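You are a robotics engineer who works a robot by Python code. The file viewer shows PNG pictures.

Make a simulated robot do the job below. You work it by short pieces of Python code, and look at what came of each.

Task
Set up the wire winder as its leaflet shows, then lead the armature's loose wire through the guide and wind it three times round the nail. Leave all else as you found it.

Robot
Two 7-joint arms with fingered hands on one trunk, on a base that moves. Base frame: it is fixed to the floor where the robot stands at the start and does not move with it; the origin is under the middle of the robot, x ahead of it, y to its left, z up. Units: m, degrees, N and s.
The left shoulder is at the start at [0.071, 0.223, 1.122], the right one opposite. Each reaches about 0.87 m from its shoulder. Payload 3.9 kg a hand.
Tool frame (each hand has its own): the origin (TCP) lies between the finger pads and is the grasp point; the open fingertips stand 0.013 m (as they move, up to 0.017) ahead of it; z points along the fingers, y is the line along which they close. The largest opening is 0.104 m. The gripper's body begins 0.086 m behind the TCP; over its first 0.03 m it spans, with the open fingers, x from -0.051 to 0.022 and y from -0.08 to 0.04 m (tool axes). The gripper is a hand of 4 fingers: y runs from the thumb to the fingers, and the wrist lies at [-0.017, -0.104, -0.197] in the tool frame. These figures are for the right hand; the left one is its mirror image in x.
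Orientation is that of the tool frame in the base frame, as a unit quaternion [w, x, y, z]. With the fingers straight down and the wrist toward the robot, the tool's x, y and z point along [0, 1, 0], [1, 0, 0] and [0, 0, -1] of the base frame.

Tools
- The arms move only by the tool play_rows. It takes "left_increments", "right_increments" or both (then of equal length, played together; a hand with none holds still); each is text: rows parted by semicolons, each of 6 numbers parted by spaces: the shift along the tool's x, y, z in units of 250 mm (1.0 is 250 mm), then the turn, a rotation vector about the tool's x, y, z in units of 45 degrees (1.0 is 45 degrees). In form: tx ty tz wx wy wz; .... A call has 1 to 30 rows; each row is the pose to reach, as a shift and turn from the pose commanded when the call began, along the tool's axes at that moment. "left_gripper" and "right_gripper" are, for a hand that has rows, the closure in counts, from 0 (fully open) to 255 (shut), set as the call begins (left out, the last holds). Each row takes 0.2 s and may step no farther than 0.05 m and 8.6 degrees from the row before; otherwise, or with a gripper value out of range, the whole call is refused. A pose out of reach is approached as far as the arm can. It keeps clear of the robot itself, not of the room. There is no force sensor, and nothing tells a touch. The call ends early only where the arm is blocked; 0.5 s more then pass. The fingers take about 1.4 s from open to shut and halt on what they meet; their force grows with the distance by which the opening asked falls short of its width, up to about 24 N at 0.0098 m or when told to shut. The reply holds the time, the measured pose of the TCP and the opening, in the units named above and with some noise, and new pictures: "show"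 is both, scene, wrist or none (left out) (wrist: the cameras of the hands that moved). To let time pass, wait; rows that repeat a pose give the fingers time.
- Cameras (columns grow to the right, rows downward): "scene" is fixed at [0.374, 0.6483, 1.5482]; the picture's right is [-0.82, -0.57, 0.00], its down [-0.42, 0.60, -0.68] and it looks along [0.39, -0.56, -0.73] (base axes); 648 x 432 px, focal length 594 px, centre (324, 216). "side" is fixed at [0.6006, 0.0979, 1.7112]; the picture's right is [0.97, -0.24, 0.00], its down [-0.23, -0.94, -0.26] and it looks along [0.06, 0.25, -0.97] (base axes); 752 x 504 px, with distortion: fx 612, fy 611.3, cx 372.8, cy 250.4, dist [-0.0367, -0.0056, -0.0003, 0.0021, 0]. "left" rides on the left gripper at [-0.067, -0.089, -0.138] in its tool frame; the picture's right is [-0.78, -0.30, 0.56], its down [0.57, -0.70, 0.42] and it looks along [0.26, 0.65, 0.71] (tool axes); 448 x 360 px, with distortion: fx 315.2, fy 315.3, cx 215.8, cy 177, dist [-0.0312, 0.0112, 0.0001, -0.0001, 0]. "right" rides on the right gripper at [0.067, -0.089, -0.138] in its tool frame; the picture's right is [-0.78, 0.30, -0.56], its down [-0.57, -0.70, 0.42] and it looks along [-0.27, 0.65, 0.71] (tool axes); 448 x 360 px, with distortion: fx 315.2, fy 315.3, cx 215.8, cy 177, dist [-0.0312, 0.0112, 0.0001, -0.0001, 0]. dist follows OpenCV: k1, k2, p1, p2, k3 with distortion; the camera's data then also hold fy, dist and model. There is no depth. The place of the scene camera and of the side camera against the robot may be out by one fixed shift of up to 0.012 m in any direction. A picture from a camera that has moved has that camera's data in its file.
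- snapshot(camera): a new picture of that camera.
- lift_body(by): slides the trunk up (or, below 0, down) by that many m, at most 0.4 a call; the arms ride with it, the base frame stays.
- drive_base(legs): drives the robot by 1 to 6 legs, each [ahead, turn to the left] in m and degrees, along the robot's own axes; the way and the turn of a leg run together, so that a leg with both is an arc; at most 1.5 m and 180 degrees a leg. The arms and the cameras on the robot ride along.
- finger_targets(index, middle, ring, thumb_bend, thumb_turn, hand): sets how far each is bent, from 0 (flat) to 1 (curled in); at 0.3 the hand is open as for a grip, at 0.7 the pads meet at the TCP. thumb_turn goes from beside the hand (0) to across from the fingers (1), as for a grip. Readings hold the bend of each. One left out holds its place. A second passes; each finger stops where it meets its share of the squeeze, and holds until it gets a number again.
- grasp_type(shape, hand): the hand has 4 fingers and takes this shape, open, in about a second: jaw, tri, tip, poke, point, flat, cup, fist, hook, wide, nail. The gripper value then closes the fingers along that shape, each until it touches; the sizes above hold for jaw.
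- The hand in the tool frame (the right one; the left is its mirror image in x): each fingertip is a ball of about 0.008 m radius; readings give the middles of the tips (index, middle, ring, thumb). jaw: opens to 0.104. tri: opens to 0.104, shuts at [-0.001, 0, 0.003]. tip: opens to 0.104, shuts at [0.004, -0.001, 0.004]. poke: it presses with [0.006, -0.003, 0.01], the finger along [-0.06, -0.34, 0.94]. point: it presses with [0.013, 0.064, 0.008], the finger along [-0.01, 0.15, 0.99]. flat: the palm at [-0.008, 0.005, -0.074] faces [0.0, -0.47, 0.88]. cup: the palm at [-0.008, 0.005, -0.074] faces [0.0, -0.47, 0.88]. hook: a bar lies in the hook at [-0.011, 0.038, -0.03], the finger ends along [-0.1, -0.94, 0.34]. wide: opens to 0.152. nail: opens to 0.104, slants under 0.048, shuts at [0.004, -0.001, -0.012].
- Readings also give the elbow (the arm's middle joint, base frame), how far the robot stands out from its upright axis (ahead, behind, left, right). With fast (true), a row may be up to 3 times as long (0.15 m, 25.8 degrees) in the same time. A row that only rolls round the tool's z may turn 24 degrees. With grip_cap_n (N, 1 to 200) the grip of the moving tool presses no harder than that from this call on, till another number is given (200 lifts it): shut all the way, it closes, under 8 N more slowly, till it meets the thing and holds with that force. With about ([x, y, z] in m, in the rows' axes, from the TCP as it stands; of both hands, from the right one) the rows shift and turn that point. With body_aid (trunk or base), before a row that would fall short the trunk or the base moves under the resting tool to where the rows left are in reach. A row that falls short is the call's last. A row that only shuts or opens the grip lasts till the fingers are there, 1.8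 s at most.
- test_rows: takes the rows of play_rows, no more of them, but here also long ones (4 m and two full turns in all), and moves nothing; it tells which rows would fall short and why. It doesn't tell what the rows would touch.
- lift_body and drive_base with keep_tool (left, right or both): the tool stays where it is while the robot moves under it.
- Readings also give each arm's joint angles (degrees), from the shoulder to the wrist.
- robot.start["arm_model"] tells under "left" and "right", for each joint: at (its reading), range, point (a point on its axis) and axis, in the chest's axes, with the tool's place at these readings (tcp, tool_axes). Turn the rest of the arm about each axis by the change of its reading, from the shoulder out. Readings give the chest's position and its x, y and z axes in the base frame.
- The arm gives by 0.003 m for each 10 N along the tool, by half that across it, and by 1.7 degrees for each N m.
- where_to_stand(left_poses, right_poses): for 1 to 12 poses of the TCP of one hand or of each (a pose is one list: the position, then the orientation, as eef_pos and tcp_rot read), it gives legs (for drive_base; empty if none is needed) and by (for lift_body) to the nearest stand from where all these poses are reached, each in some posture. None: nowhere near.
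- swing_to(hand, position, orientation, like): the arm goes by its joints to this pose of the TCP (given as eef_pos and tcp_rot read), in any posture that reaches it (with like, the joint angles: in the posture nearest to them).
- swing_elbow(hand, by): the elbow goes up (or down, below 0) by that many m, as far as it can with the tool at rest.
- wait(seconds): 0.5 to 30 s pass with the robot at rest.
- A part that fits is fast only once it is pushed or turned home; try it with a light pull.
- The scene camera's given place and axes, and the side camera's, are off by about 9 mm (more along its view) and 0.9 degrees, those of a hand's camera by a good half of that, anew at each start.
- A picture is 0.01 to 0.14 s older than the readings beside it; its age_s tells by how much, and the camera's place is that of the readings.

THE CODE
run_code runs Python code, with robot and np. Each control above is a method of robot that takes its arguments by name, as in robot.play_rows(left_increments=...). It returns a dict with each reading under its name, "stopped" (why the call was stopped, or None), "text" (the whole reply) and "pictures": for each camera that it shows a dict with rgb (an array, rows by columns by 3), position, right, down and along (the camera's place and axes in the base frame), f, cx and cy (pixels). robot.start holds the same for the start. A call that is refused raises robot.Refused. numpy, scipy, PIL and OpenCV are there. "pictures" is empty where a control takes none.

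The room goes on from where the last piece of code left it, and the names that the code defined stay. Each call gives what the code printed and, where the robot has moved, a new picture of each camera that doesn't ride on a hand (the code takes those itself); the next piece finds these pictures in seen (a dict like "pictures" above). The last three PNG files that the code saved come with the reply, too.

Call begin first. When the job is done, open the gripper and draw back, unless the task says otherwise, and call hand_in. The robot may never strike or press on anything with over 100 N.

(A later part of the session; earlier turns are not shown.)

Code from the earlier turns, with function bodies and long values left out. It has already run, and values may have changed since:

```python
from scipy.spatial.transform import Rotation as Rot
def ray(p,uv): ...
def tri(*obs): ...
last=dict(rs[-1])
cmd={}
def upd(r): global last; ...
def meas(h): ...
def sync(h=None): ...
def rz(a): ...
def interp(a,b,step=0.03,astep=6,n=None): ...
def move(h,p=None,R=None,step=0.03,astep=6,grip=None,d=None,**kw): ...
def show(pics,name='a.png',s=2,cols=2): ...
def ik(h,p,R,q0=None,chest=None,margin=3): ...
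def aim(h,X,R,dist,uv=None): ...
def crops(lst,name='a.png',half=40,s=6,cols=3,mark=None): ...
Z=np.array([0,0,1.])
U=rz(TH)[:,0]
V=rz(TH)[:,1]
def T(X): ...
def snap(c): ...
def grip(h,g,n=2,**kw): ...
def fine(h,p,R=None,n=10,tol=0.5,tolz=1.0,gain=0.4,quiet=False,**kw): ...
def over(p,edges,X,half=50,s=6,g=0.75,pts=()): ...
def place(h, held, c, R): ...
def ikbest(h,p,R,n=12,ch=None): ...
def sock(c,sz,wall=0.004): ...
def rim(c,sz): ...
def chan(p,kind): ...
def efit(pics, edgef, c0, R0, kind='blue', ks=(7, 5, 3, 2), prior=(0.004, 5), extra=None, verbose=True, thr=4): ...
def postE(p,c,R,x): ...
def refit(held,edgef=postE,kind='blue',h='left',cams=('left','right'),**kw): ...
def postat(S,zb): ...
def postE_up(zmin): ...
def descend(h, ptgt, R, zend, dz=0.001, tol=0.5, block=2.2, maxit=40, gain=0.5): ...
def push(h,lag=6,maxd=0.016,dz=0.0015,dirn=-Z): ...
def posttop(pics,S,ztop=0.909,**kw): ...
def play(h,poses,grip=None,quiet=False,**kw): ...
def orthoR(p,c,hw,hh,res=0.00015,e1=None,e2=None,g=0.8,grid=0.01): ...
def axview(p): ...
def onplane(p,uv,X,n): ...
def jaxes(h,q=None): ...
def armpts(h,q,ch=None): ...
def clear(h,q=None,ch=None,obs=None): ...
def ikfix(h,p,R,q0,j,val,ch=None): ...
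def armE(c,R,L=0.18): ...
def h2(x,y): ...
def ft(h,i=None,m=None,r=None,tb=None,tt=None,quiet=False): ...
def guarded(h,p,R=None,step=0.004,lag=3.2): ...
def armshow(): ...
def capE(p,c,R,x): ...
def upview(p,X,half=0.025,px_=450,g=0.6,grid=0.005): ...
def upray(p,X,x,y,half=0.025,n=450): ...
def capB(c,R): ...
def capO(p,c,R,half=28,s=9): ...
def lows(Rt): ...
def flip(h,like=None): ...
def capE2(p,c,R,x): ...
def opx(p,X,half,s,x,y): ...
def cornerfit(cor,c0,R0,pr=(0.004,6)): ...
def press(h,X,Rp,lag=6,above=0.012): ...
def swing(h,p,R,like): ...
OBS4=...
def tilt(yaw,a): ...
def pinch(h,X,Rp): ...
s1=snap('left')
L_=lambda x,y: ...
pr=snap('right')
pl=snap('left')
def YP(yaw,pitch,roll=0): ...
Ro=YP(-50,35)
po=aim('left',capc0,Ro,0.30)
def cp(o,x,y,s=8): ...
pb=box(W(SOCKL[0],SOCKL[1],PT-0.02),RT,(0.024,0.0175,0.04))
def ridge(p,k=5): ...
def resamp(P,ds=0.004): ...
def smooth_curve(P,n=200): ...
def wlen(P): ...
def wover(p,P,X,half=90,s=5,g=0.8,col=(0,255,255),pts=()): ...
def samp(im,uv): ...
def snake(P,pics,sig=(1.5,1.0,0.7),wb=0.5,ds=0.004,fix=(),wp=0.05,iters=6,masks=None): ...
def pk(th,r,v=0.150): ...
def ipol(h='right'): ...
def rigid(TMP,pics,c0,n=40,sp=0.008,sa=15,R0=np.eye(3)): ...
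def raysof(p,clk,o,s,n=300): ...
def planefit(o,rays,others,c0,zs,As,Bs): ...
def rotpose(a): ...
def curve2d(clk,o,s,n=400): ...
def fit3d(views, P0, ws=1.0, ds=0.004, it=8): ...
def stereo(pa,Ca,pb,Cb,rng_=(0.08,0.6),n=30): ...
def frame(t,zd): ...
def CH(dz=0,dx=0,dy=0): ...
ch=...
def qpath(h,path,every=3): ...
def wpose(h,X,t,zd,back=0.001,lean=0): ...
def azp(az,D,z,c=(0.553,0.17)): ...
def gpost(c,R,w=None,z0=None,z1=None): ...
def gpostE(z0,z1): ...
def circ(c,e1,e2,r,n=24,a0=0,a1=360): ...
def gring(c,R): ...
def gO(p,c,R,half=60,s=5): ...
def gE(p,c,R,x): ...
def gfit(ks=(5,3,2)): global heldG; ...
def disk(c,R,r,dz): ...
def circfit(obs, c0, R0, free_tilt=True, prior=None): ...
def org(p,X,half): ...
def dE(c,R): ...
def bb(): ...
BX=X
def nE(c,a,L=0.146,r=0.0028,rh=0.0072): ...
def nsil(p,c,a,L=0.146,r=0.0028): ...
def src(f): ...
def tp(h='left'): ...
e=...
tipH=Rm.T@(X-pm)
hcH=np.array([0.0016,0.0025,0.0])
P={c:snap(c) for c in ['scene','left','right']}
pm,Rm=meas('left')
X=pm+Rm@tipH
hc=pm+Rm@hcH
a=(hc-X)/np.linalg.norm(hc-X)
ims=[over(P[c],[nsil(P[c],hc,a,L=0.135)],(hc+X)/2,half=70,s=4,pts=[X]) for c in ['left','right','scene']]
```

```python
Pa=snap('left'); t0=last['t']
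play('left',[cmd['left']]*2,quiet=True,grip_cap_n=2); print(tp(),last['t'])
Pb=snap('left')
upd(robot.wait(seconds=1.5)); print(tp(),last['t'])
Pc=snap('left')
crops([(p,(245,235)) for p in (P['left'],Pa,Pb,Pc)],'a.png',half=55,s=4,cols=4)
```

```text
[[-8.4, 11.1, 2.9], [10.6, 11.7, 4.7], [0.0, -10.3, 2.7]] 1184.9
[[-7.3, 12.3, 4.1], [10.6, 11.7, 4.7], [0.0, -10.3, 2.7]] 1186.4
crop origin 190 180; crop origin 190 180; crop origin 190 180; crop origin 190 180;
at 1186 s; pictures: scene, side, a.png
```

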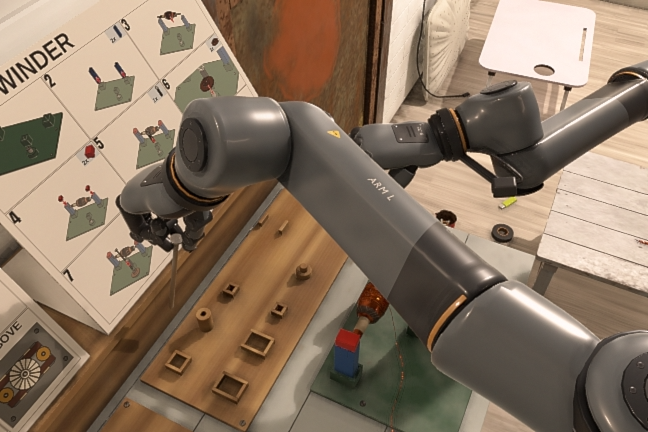

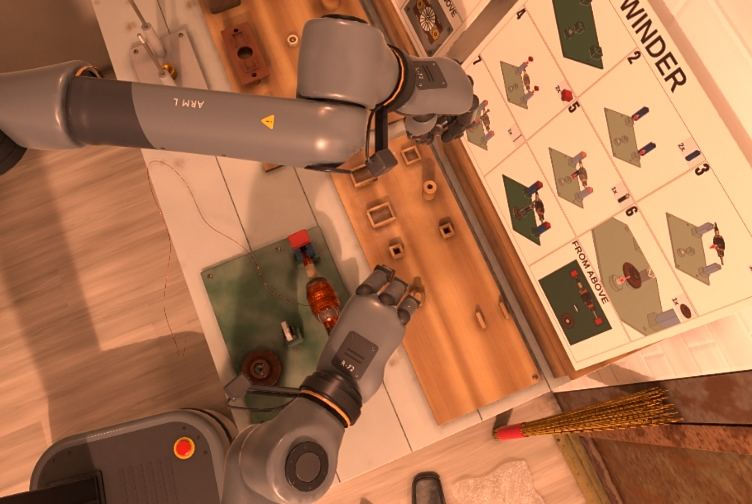

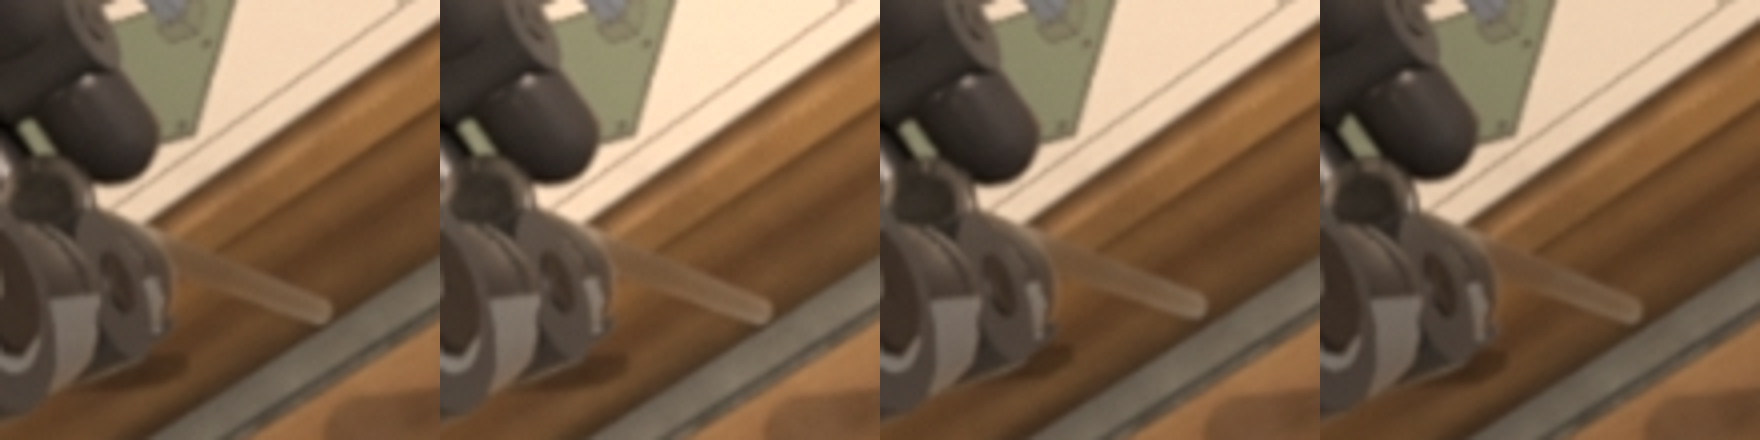

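```python
def sphere_hit(p,uv,c,r):
    o=p['position']; d=ray(p,uv); d=d/np.linalg.norm(d); b=(o-c)@d; q=b*b-((o-c)@(o-c)-r*r); return o+d*(-b+np.sqrt(q))
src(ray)
pm,Rm=meas('left'); hc=pm+Rm@hcH
X=sphere_hit(Pc,cp((190,180),320,311,4),hc,0.1425); tipH=Rm.T@(X-pm); aH=(tipH-hcH)/np.linalg.norm(tipH-hcH); print(tipH,aH)
def vertR(R0,aH):
    a=R0@aH; w=np.cross(a,-Z); ang=np.arcsin(np.linalg.norm(w)); return Rot.from_rotvec(w/np.linalg.norm(w)*ang).as_matrix()@R0
def qp(h,path,ch,every=2,q=None):
    q=np.array(last[h+'_joint angles']) if q is None else q
    for k,(p,R) in enumerate(path):
        q,e=ik(h,p,R,q,ch)
        if k%every==0 or k==len(path)-1: print(k,q.round(0),round(e,1),round(clear(h,q,ch,obs=OBS4),3))
    return q
DZ=0.14; ch=CH(DZ)
Rb=vertR(YP(-40,0),aH)
s0=(cmd['left'][0]+Z*DZ,cmd['left'][1])
pb=BX+Z*0.02-Rb@tipH
pl=interp(s0,(pb+Z*0.09,Rb)); pl+=interp(pl[-1],(pb-Z*0.045,Rb))
qp('left',pl,ch)
Ro=YP(60,40); po=aim('right',BX+Z*0.03,Ro,0.24); print(T(po))
s1=(cmd['right'][0]+Z*DZ,cmd['right'][1])
pr=interp(s1,(po+Z*0.15,Ro)); pr+=interp(pr[-1],(po,Ro))
qp('right',pr,ch)
```

```text
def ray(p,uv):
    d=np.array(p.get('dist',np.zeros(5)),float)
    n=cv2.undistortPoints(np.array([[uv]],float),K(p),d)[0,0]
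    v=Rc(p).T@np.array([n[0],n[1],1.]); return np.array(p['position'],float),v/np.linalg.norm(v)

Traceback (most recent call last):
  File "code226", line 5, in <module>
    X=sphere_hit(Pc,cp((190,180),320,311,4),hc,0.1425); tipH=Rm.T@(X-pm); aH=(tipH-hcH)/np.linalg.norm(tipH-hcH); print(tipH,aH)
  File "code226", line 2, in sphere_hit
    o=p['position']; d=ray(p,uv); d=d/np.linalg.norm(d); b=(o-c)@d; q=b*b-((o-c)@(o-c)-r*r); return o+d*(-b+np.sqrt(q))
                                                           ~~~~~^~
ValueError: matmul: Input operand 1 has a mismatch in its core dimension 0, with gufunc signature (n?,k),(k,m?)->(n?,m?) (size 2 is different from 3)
at 1186 s; pictures: none, as the robot has not moved
```

```python
def sphere_hit(p,uv,c,r):
    o,d=ray(p,uv); b=(o-c)@d; q=b*b-((o-c)@(o-c)-r*r); return o+d*(-b+np.sqrt(q))
pm,Rm=meas('left'); hc=pm+Rm@hcH
X=sphere_hit(Pc,cp((190,180),320,311,4),hc,0.1435); tipH=Rm.T@(X-pm); aH=(tipH-hcH)/np.linalg.norm(tipH-hcH); print(tipH,aH)
def vertR(R0,aH):
    a=R0@aH; w=np.cross(a,-Z); ang=np.arcsin(np.linalg.norm(w)); return Rot.from_rotvec(w/np.linalg.norm(w)*ang).as_matrix()@R0
def qp(h,path,ch,every=2,q=None):
    q=np.array(last[h+'_joint angles']) if q is None else q
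    for k,(p,R) in enumerate(path):
        q,e=ik(h,p,R,q,ch)
        if k%every==0 or k==len(path)-1: print(k,q.round(0),round(e,1),round(clear(h,q,ch,obs=OBS4),3))
    return q
DZ=0.14; ch=CH(DZ)
Rb=vertR(YP(-40,0),aH)
s0=(cmd['left'][0]+Z*DZ,cmd['left'][1])
pb=BX+Z*0.02-Rb@tipH
pl=interp(s0,(pb+Z*0.09,Rb)); pl+=interp(pl[-1],(pb-Z*0.045,Rb))
qp('left',pl,ch)
Ro=YP(60,40); po=aim('right',BX+Z*0.03,Ro,0.24); print(T(po))
s1=(cmd['right'][0]+Z*DZ,cmd['right'][1])
pr=interp(s1,(po+Z*0.15,Ro)); pr+=interp(pr[-1],(po,Ro))
qp('right',pr,ch)
```

```text
[0.0152 0.0338 0.1394] [0.0949 0.2182 0.9713]
0 [ 62.  69. -58.  82.  67. -59.  36.] 0.0 0.304
2 [ 58.  75. -57.  95.  70. -59.  37.] 0.0 0.31
4 [ 55.  80. -56. 106.  72. -58.  37.] 0.0 0.32
6 [ 52.  84. -56. 115.  74. -57.  36.] 0.0 0.329
8 [ 51.  87. -55. 124.  76. -56.  36.] 0.0 0.324
10 [ 49.  89. -56. 132.  77. -56.  35.] 0.0 0.325
12 [ 46.  90. -54. 139.  76. -56.  35.] 0.0 0.325
14 [ 41.  85. -59. 136.  66. -53.  36.] 0.0 0.272
16 [ 37.  80. -63. 131.  57. -49.  37.] 0.0 0.219
17 [ 35.  77. -65. 128.  53. -48.  37.] 0.0 0.193
[0.4944 0.0244 0.9115]
0 [ 53.  22. -66.  89.   3. -30.  58.] 0.0 0.258
2 [ 47.  31. -67.  99.   2. -22.  56.] 0.0 0.263
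4 [ 41.  39. -69. 105.   1. -12.  54.] 0.0 0.255
6 [ 36.  47. -70. 110.  -1.  -1.  51.] 0.0 0.245
8 [ 30.  41. -69. 101.  -3.   4.  46.] 0.0 0.195
10 [ 26.  35. -69.  90.  -3.  10.  40.] 0.0 0.147
11 [ 24.  32. -69.  84.  -3.  14.  37.] 0.0 0.121
at 1186 s; pictures: none, as the robot has not moved
```

```python
upd(robot.lift_body(by=0.14)); sync(); print(T(cmd['left'][0]),tp())
po=aim('right',BX+Z*0.03,Ro,0.27)
pr=interp(cmd['right'],(po+Z*0.12,Ro),step=0.04,astep=8); pr+=interp(pr[-1],(po,Ro),step=0.035)
play('right',pr)
pl=interp(cmd['left'],(pb+Z*0.07,Rb),step=0.025); pl+=interp(pl[-1],(pb+Z*0.015,Rb),step=0.015)
play('left',pl); print(tp())
P={c:snap(c) for c in ['scene','left','right']}
pm,Rm=meas('left'); X=pm+Rm@tipH; hc=pm+Rm@hcH; a=(hc-X)/np.linalg.norm(hc-X)
ims=[over(P[c],[circ(BX,U,V,0.00315)],(BX+X)/2,half=45,s=6,pts=[X]) for c in ['left','right','scene']]
show(ims,'a.png',1,3)
```

```text
[0.7903 0.2744 1.1641] [[-7.3, 12.3, 4.1], [11.3, 10.7, 3.6], [0.0, -10.3, 2.7]]
right uvz [0.4797 0.0006 0.9205] err mm [-0.1  0.5 -0.8] deg [ 0.1 -0.1 -0. ] w 0.0287
left uvz [0.4696 0.1146 1.0321] err mm [-0.5 -1.4  1.6] deg [-0.2 -0.   0.3] w 0.0077
[[-7.3, 12.3, 4.1], [11.1, 10.9, 3.3], [0.2, -9.3, 1.8]]
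at 1195 s; pictures: scene, side, a.png
```

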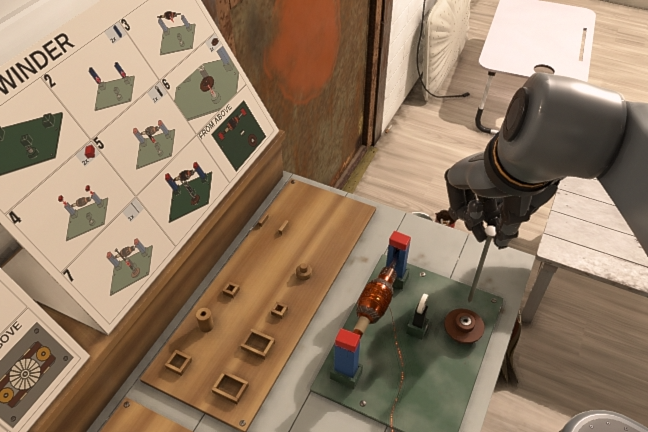

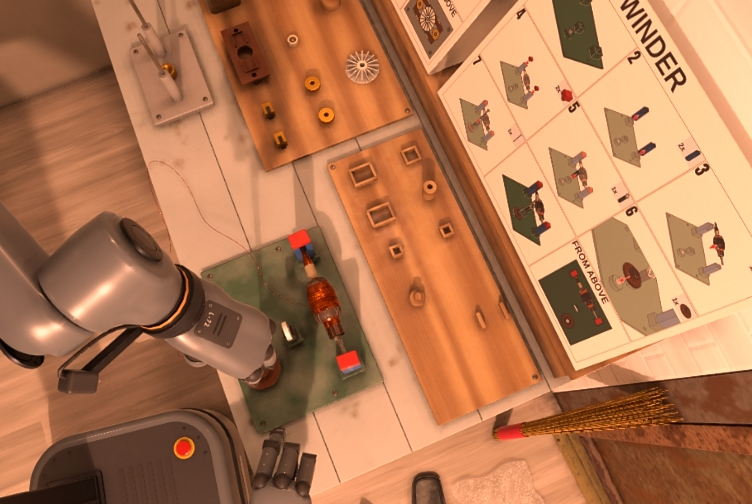

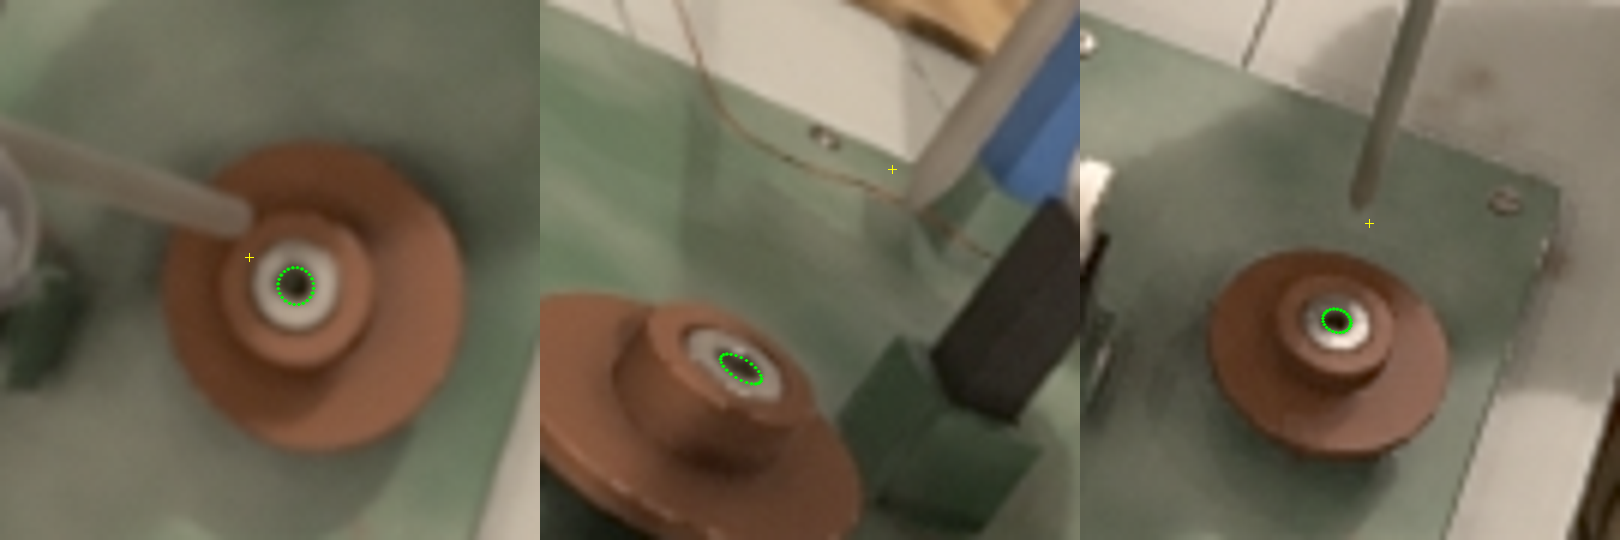

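```python
C=(BX+X)/2
Xt,e=tri((P['right'],cp(org(P['right'],C,45),909-540,205,6)),(P['scene'],cp(org(P['scene'],C,45),1359-1080,213,6)),(P['left'],cp(org(P['left'],C,45),250,222,6)))
print(T(Xt),e); tipH=Rm.T@(Xt-pm); aH=(tipH-hcH)/np.linalg.norm(tipH-hcH); print(tipH,aH,np.linalg.norm(tipH-hcH))
Rb=vertR(YP(-40,0),aH)
fine('left',BX+Z*0.006-Rb@tipH,Rb,n=4,step=0.012,astep=2)
def look3():
    global P,pm,Rm,X,C
    P={c:snap(c) for c in ['scene','left','right']}
    pm,Rm=meas('left'); X=pm+Rm@tipH; C=BX+Z*0.005
    ims=[over(P[c],[circ(BX,U,V,0.00315)],C,half=25,s=11,pts=[X]) for c in ['left','right','scene']]
    show(ims,'a.png',1,3); print('tip model',T(X-BX)*1000,tp())
look3()
```

```text
[0.4752 0.1095 0.8854] [0.7, 0.6, 0.9]
[0.0138 0.0392 0.1409] [0.0838 0.251  0.9643] 0.1461363496752599
left uvz [0.4703 0.1148 1.0051] off [ 0.2 -1.2  0.9] [0.25 0.01 0.13] w 0.0077 it 3
tip model [ 0.2175 -0.4966  6.8744] [[-7.3, 12.3, 4.1], [11.1, 10.9, 3.3], [0.2, -9.3, 1.8]]
at 1198 s; pictures: scene, side, a.png
```

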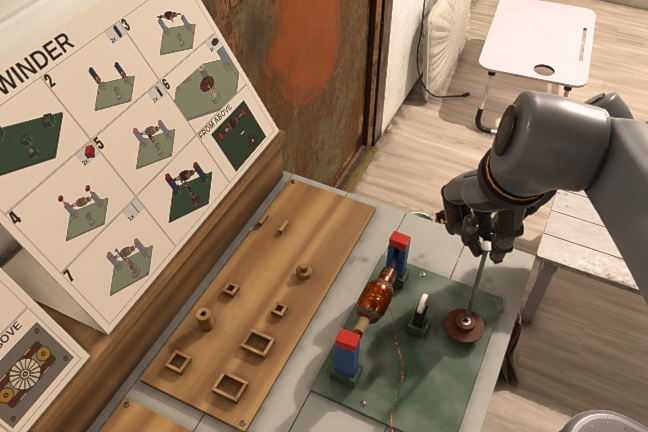

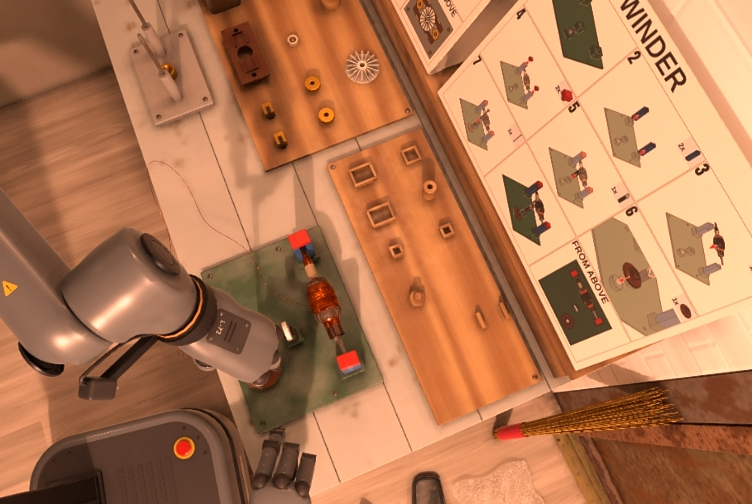

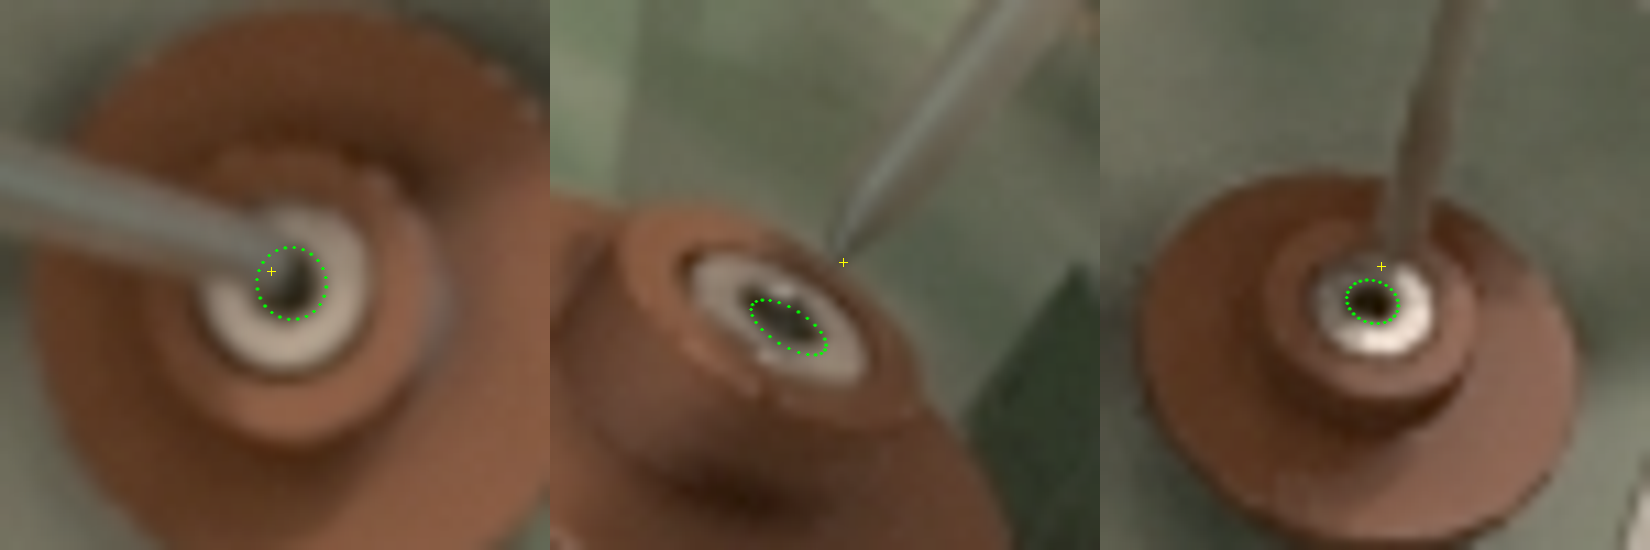

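```python
move('left',d=V*0.0012+U*0.0002-Z*0.004)
move('left',d=-Z*0.010,step=0.003)
look3()
```

```text
left uvz [0.4705 0.1158 1.0008] err mm [ 1.  -1.4  1.3] deg [ 0.1 -0.2  0.3] w 0.0077
left uvz [0.4702 0.1162 0.9904] err mm [ 0.6 -1.   0.9] deg [ 0.1 -0.2  0.3] w 0.0077
tip model [ 0.1227  0.9321 -7.8256] [[-7.3, 12.3, 4.1], [11.1, 10.9, 3.3], [0.2, -9.3, 1.8]]
at 1200 s; pictures: scene, side, a.png
```

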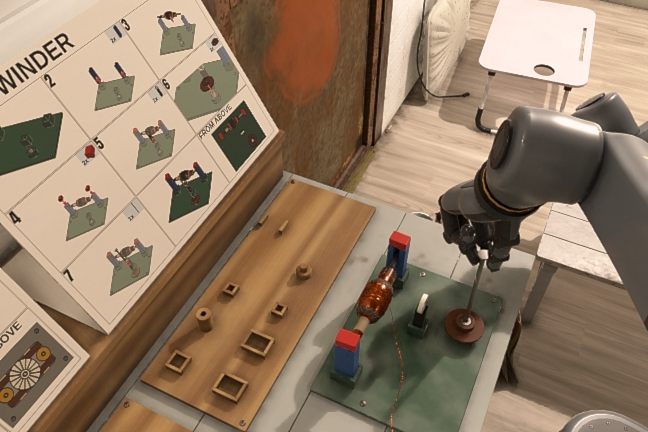

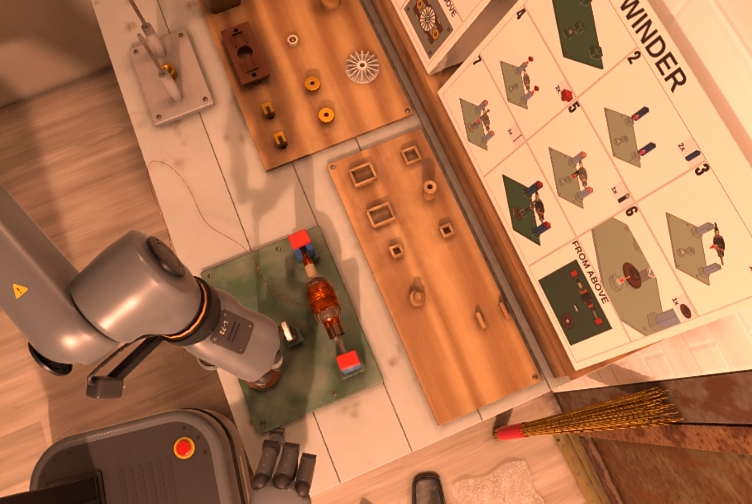

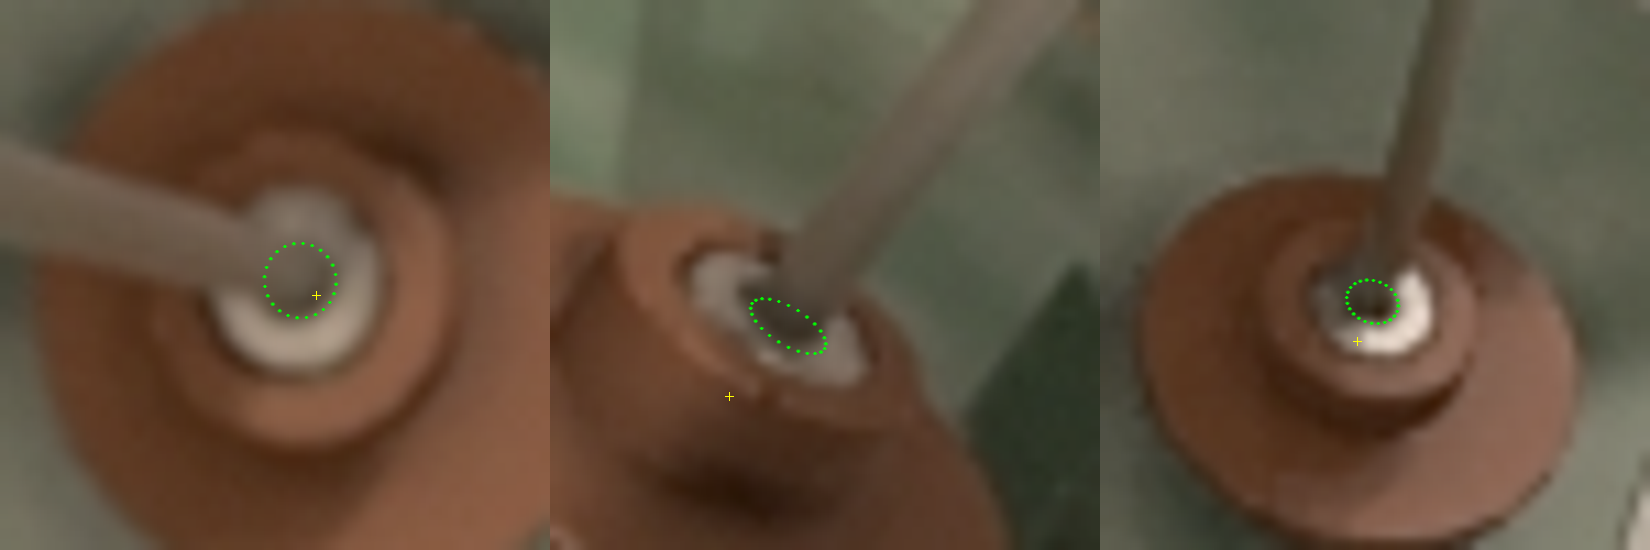

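```python
pm,Rm=meas('left'); print('head off',T(pm+Rm@hcH-BX)*1000)
L=[P['left']]; Rr=[P['right']]
for k in range(3):
    move('left',d=-Z*0.005-V*0.0002,step=0.0025); L.append(snap('left')); Rr.append(snap('right')); print(tp())
crops([(p,(215,228)) for p in L]+[(p,BX+Z*0.01) for p in Rr],'a.png',half=36,s=6,cols=4)
```

```text
head off [  0.1377   0.2867 138.3094]
left uvz [0.4701 0.1169 0.9857] err mm [ 0.5 -0.1  1.2] deg [ 0.1 -0.2  0.3] w 0.0077
[[-7.3, 12.3, 4.1], [11.1, 10.9, 3.3], [0.2, -9.3, 1.8]]
left uvz [0.4714 0.1165 0.9792] err mm [ 1.8 -0.3 -0.3] deg [ 0.1 -0.2  0.3] w 0.0077
[[-7.3, 12.3, 4.1], [11.1, 10.9, 3.3], [0.2, -9.3, 1.8]]
left uvz [0.4722 0.1167 0.9761] err mm [2.6 0.1 1.6] deg [ 0.1 -0.2  0.3] w 0.0077
[[-7.3, 12.3, 4.1], [11.1, 10.9, 3.3], [0.2, -9.3, 1.8]]
crop origin 179 192; crop origin 179 192; crop origin 179 192; crop origin 179 192; crop origin 66 167; crop origin 66 167; crop origin 66 167; crop origin 66 167;
at 1203 s; pictures: scene, side, a.png
```

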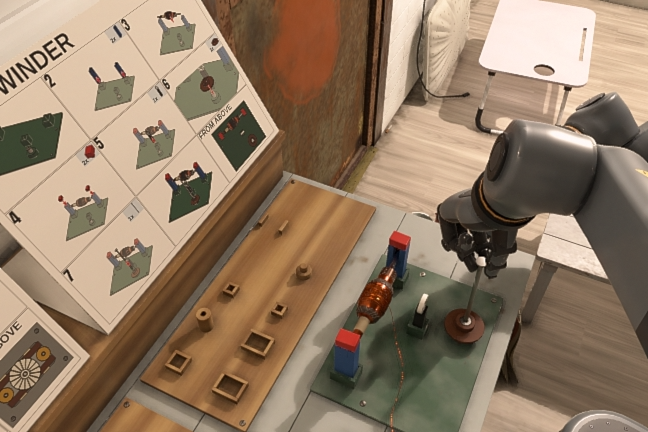

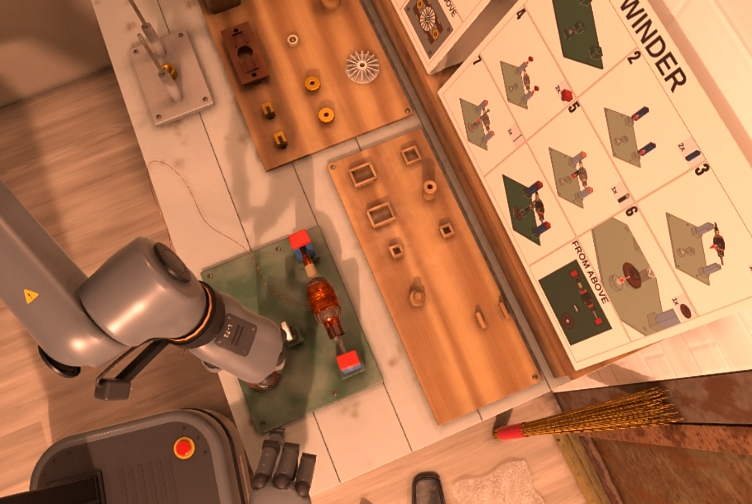

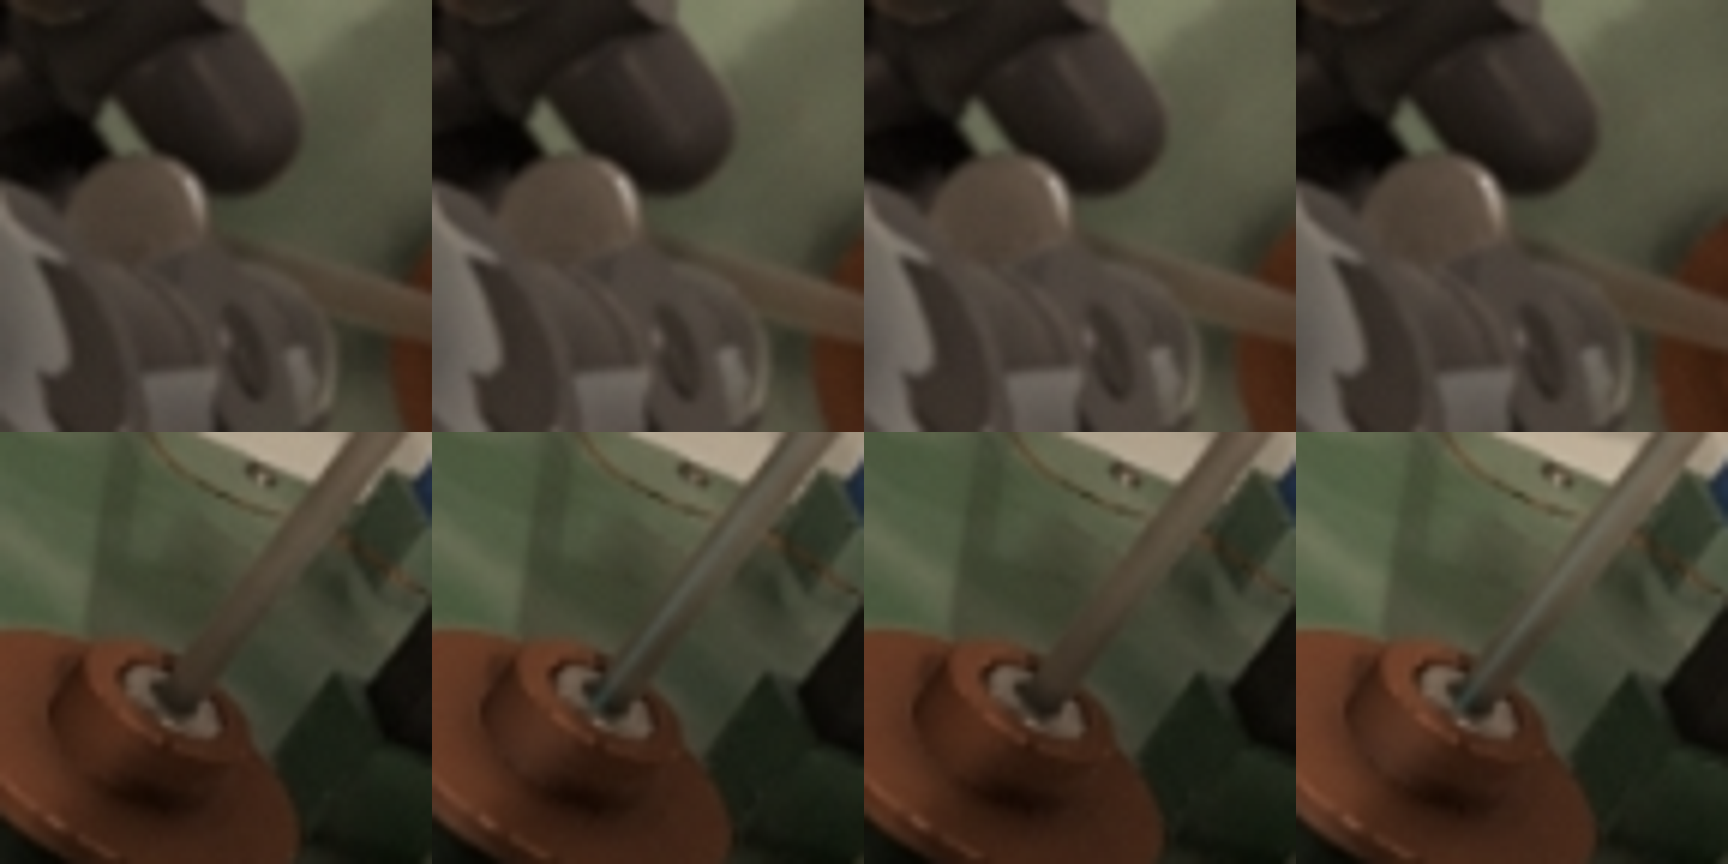

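```python
L=[L[-1]]
for k in range(3):
    move('left',d=-Z*0.002-U*0.0005-V*0.0003); L.append(snap('left')); print(tp())
crops([(p,(215,228)) for p in L],'a.png',half=36,s=6,cols=4)
```

```text
left uvz [0.4711 0.1171 0.9746] err mm [2.  0.8 2.1] deg [ 0.1 -0.2  0.3] w 0.0077
[[-7.3, 12.3, 4.1], [11.1, 10.9, 3.3], [0.2, -9.3, 1.8]]
left uvz [0.4712 0.1151 0.9717] err mm [ 2.7 -0.9  1.2] deg [ 0.2 -0.3  0.3] w 0.0077
[[-7.3, 12.3, 4.1], [11.1, 10.9, 3.3], [0.2, -9.3, 1.8]]
left uvz [0.4695 0.1151 0.9711] err mm [ 1.4 -0.6  2.6] deg [ 0.2 -0.1  0.2] w 0.0076
[[-7.3, 12.3, 4.1], [11.1, 9.3, 4.4], [0.3, -9.8, 1.9]]
crop origin 179 192; crop origin 179 192; crop origin 179 192; crop origin 179 192;
at 1204 s; pictures: scene, side, a.png
```

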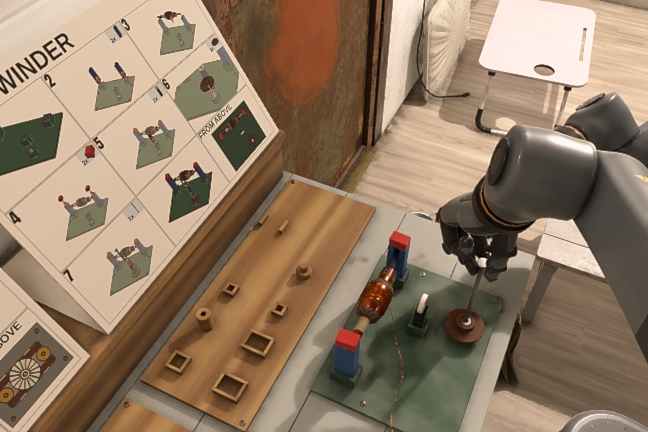

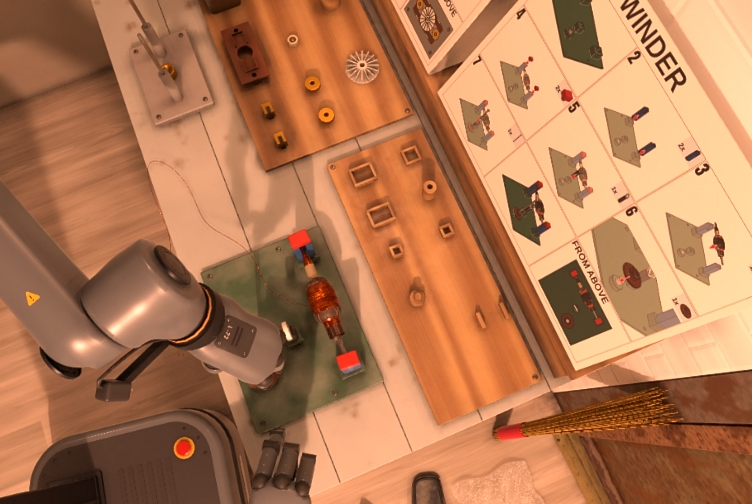

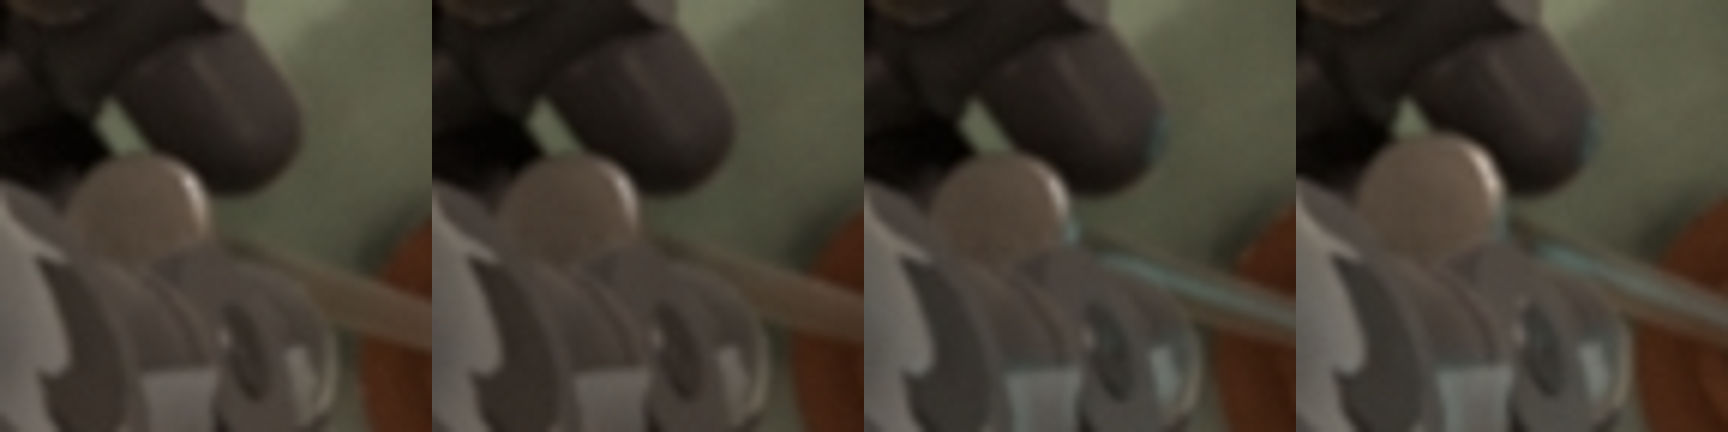

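```python
grip('left',150,5); print(tp())
move('left',d=Z*0.035,step=0.012)
P={c:snap(c) for c in ['scene','left','right','side']}
HB=BX+Z*0.121
ims=[over(P[c],nE(HB,Z,L=0.12),HB,half=30,s=9) for c in ['left','scene']]
show(ims,'a.png',1,3); show([P['left'],P['right']],'b.png',1.6,2)
```

```text
[[-9.6, 28.8, 4.1], [10.3, 28.9, 3.8], [0.0, -29.7, 2.6]]
left uvz [0.4685 0.1165 1.0048] err mm [0.4 0.8 1.3] deg [ 0.1 -0.2  0.2] w 0.0413
at 1207 s; pictures: scene, side, a.png, b.png
```

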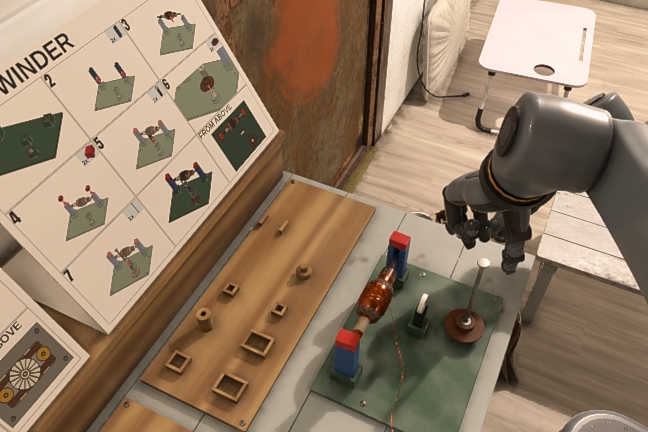

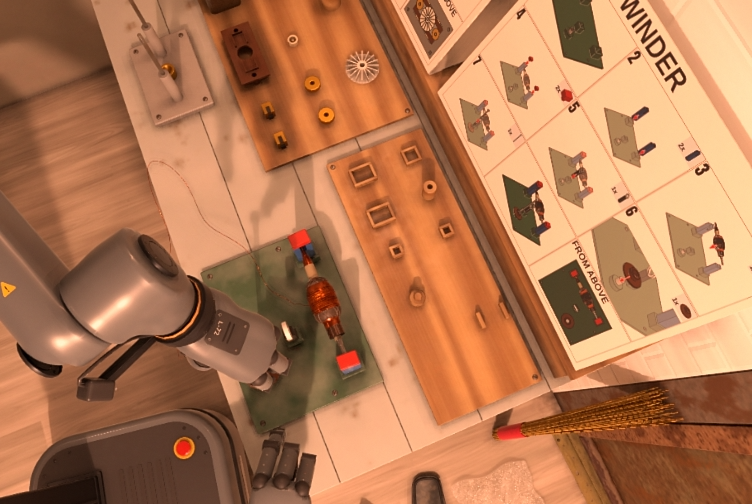

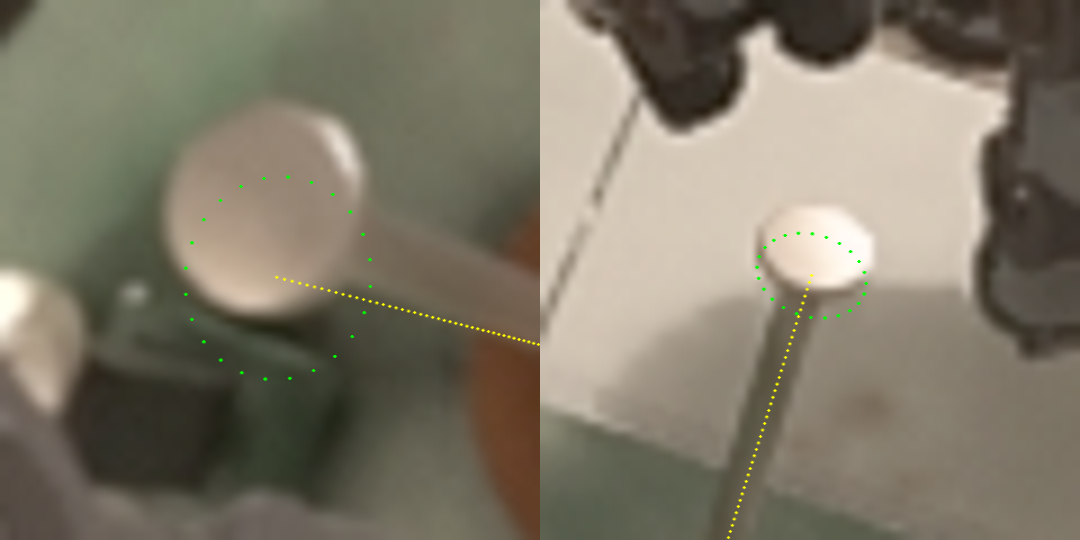

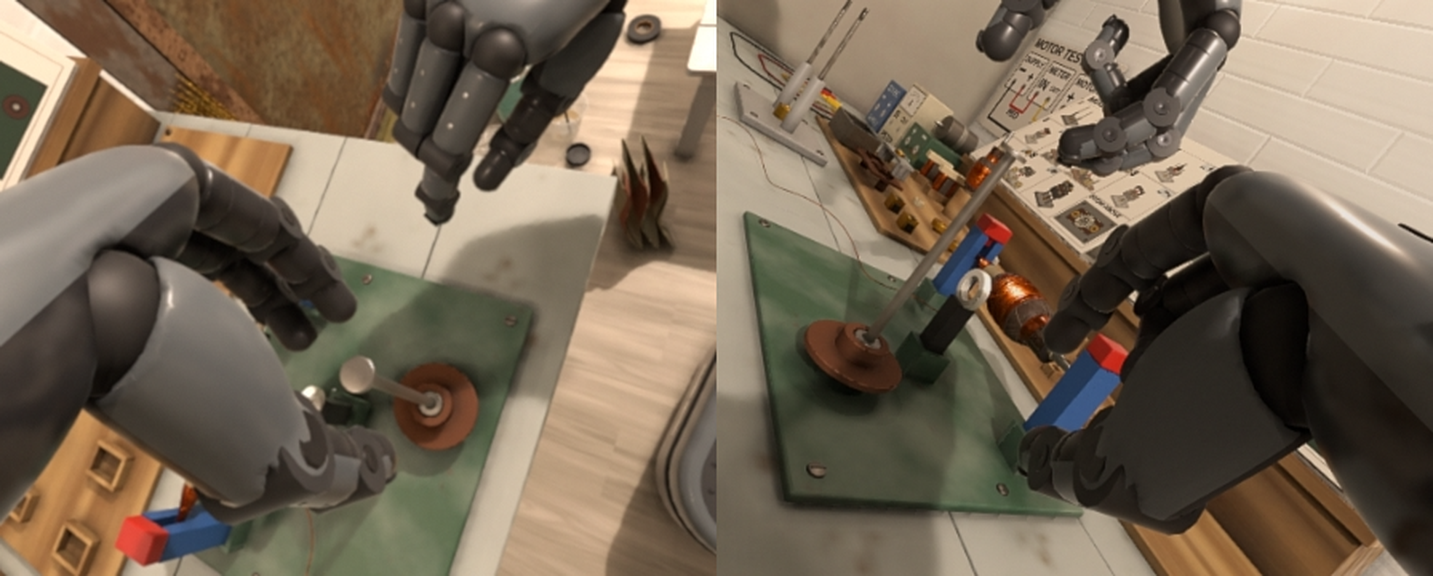

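```python
Xh,e=tri((P['left'],cp(org(P['left'],HB,30),264,208,9)),(P['scene'],cp(org(P['scene'],HB,30),817-540,250,9)),(P['right'],np.array([(1006-717)/1.6-0.2,151/1.6-0.2])))
print(T(Xh),e, T(Xh-BX)*1000)
ims=[over(P[c],nE(Xh,(Xh-BX)/np.linalg.norm(Xh-BX),L=0.12),Xh,half=30,s=9) for c in ['left','scene','right']]
show(ims,'a.png',1,3)
```

```text
[0.4729 0.1125 0.9727] [4.2, 0.7, 4.6] [ -0.0428  -3.1624 121.3508]
at 1207 s; pictures: a.png
```

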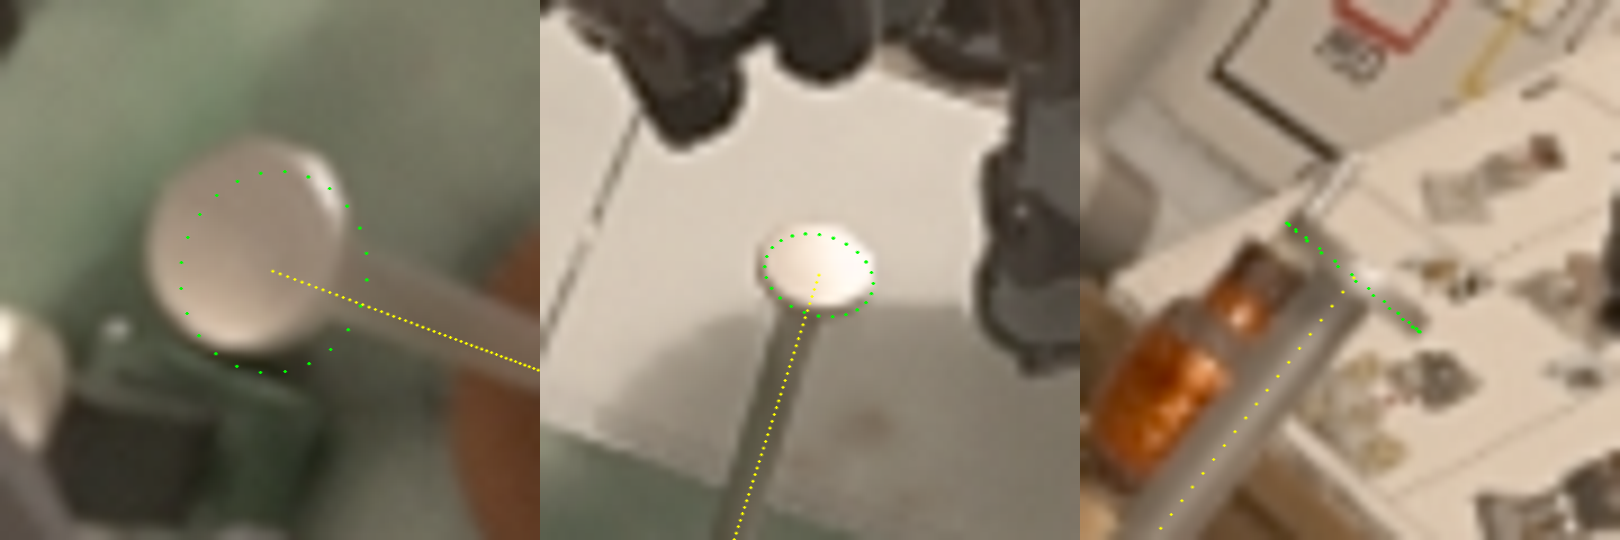

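```python
Rp=YP(-40,0)
move('left',cmd['left'][0]+Z*0.002,Rp)
grip('left',255,6,grip_cap_n=15); print(tp())
P={c:snap(c) for c in ['scene','left','right']}
show([over(P[c],nE(Xh,(Xh-BX)/np.linalg.norm(Xh-BX),L=0.12),Xh,half=30,s=9) for c in ['left','scene','right']],'b.png',1,3)
```

```text
left uvz [0.4691 0.1158 1.0071] err mm [1.  0.1 1.6] deg [-0. -0.  0.] w 0.0416
[[-7.3, 3.8, 4.2], [11.0, 0.8, 2.2], [0.6, -5.0, 1.9]]
at 1211 s; pictures: scene, side, b.png
```

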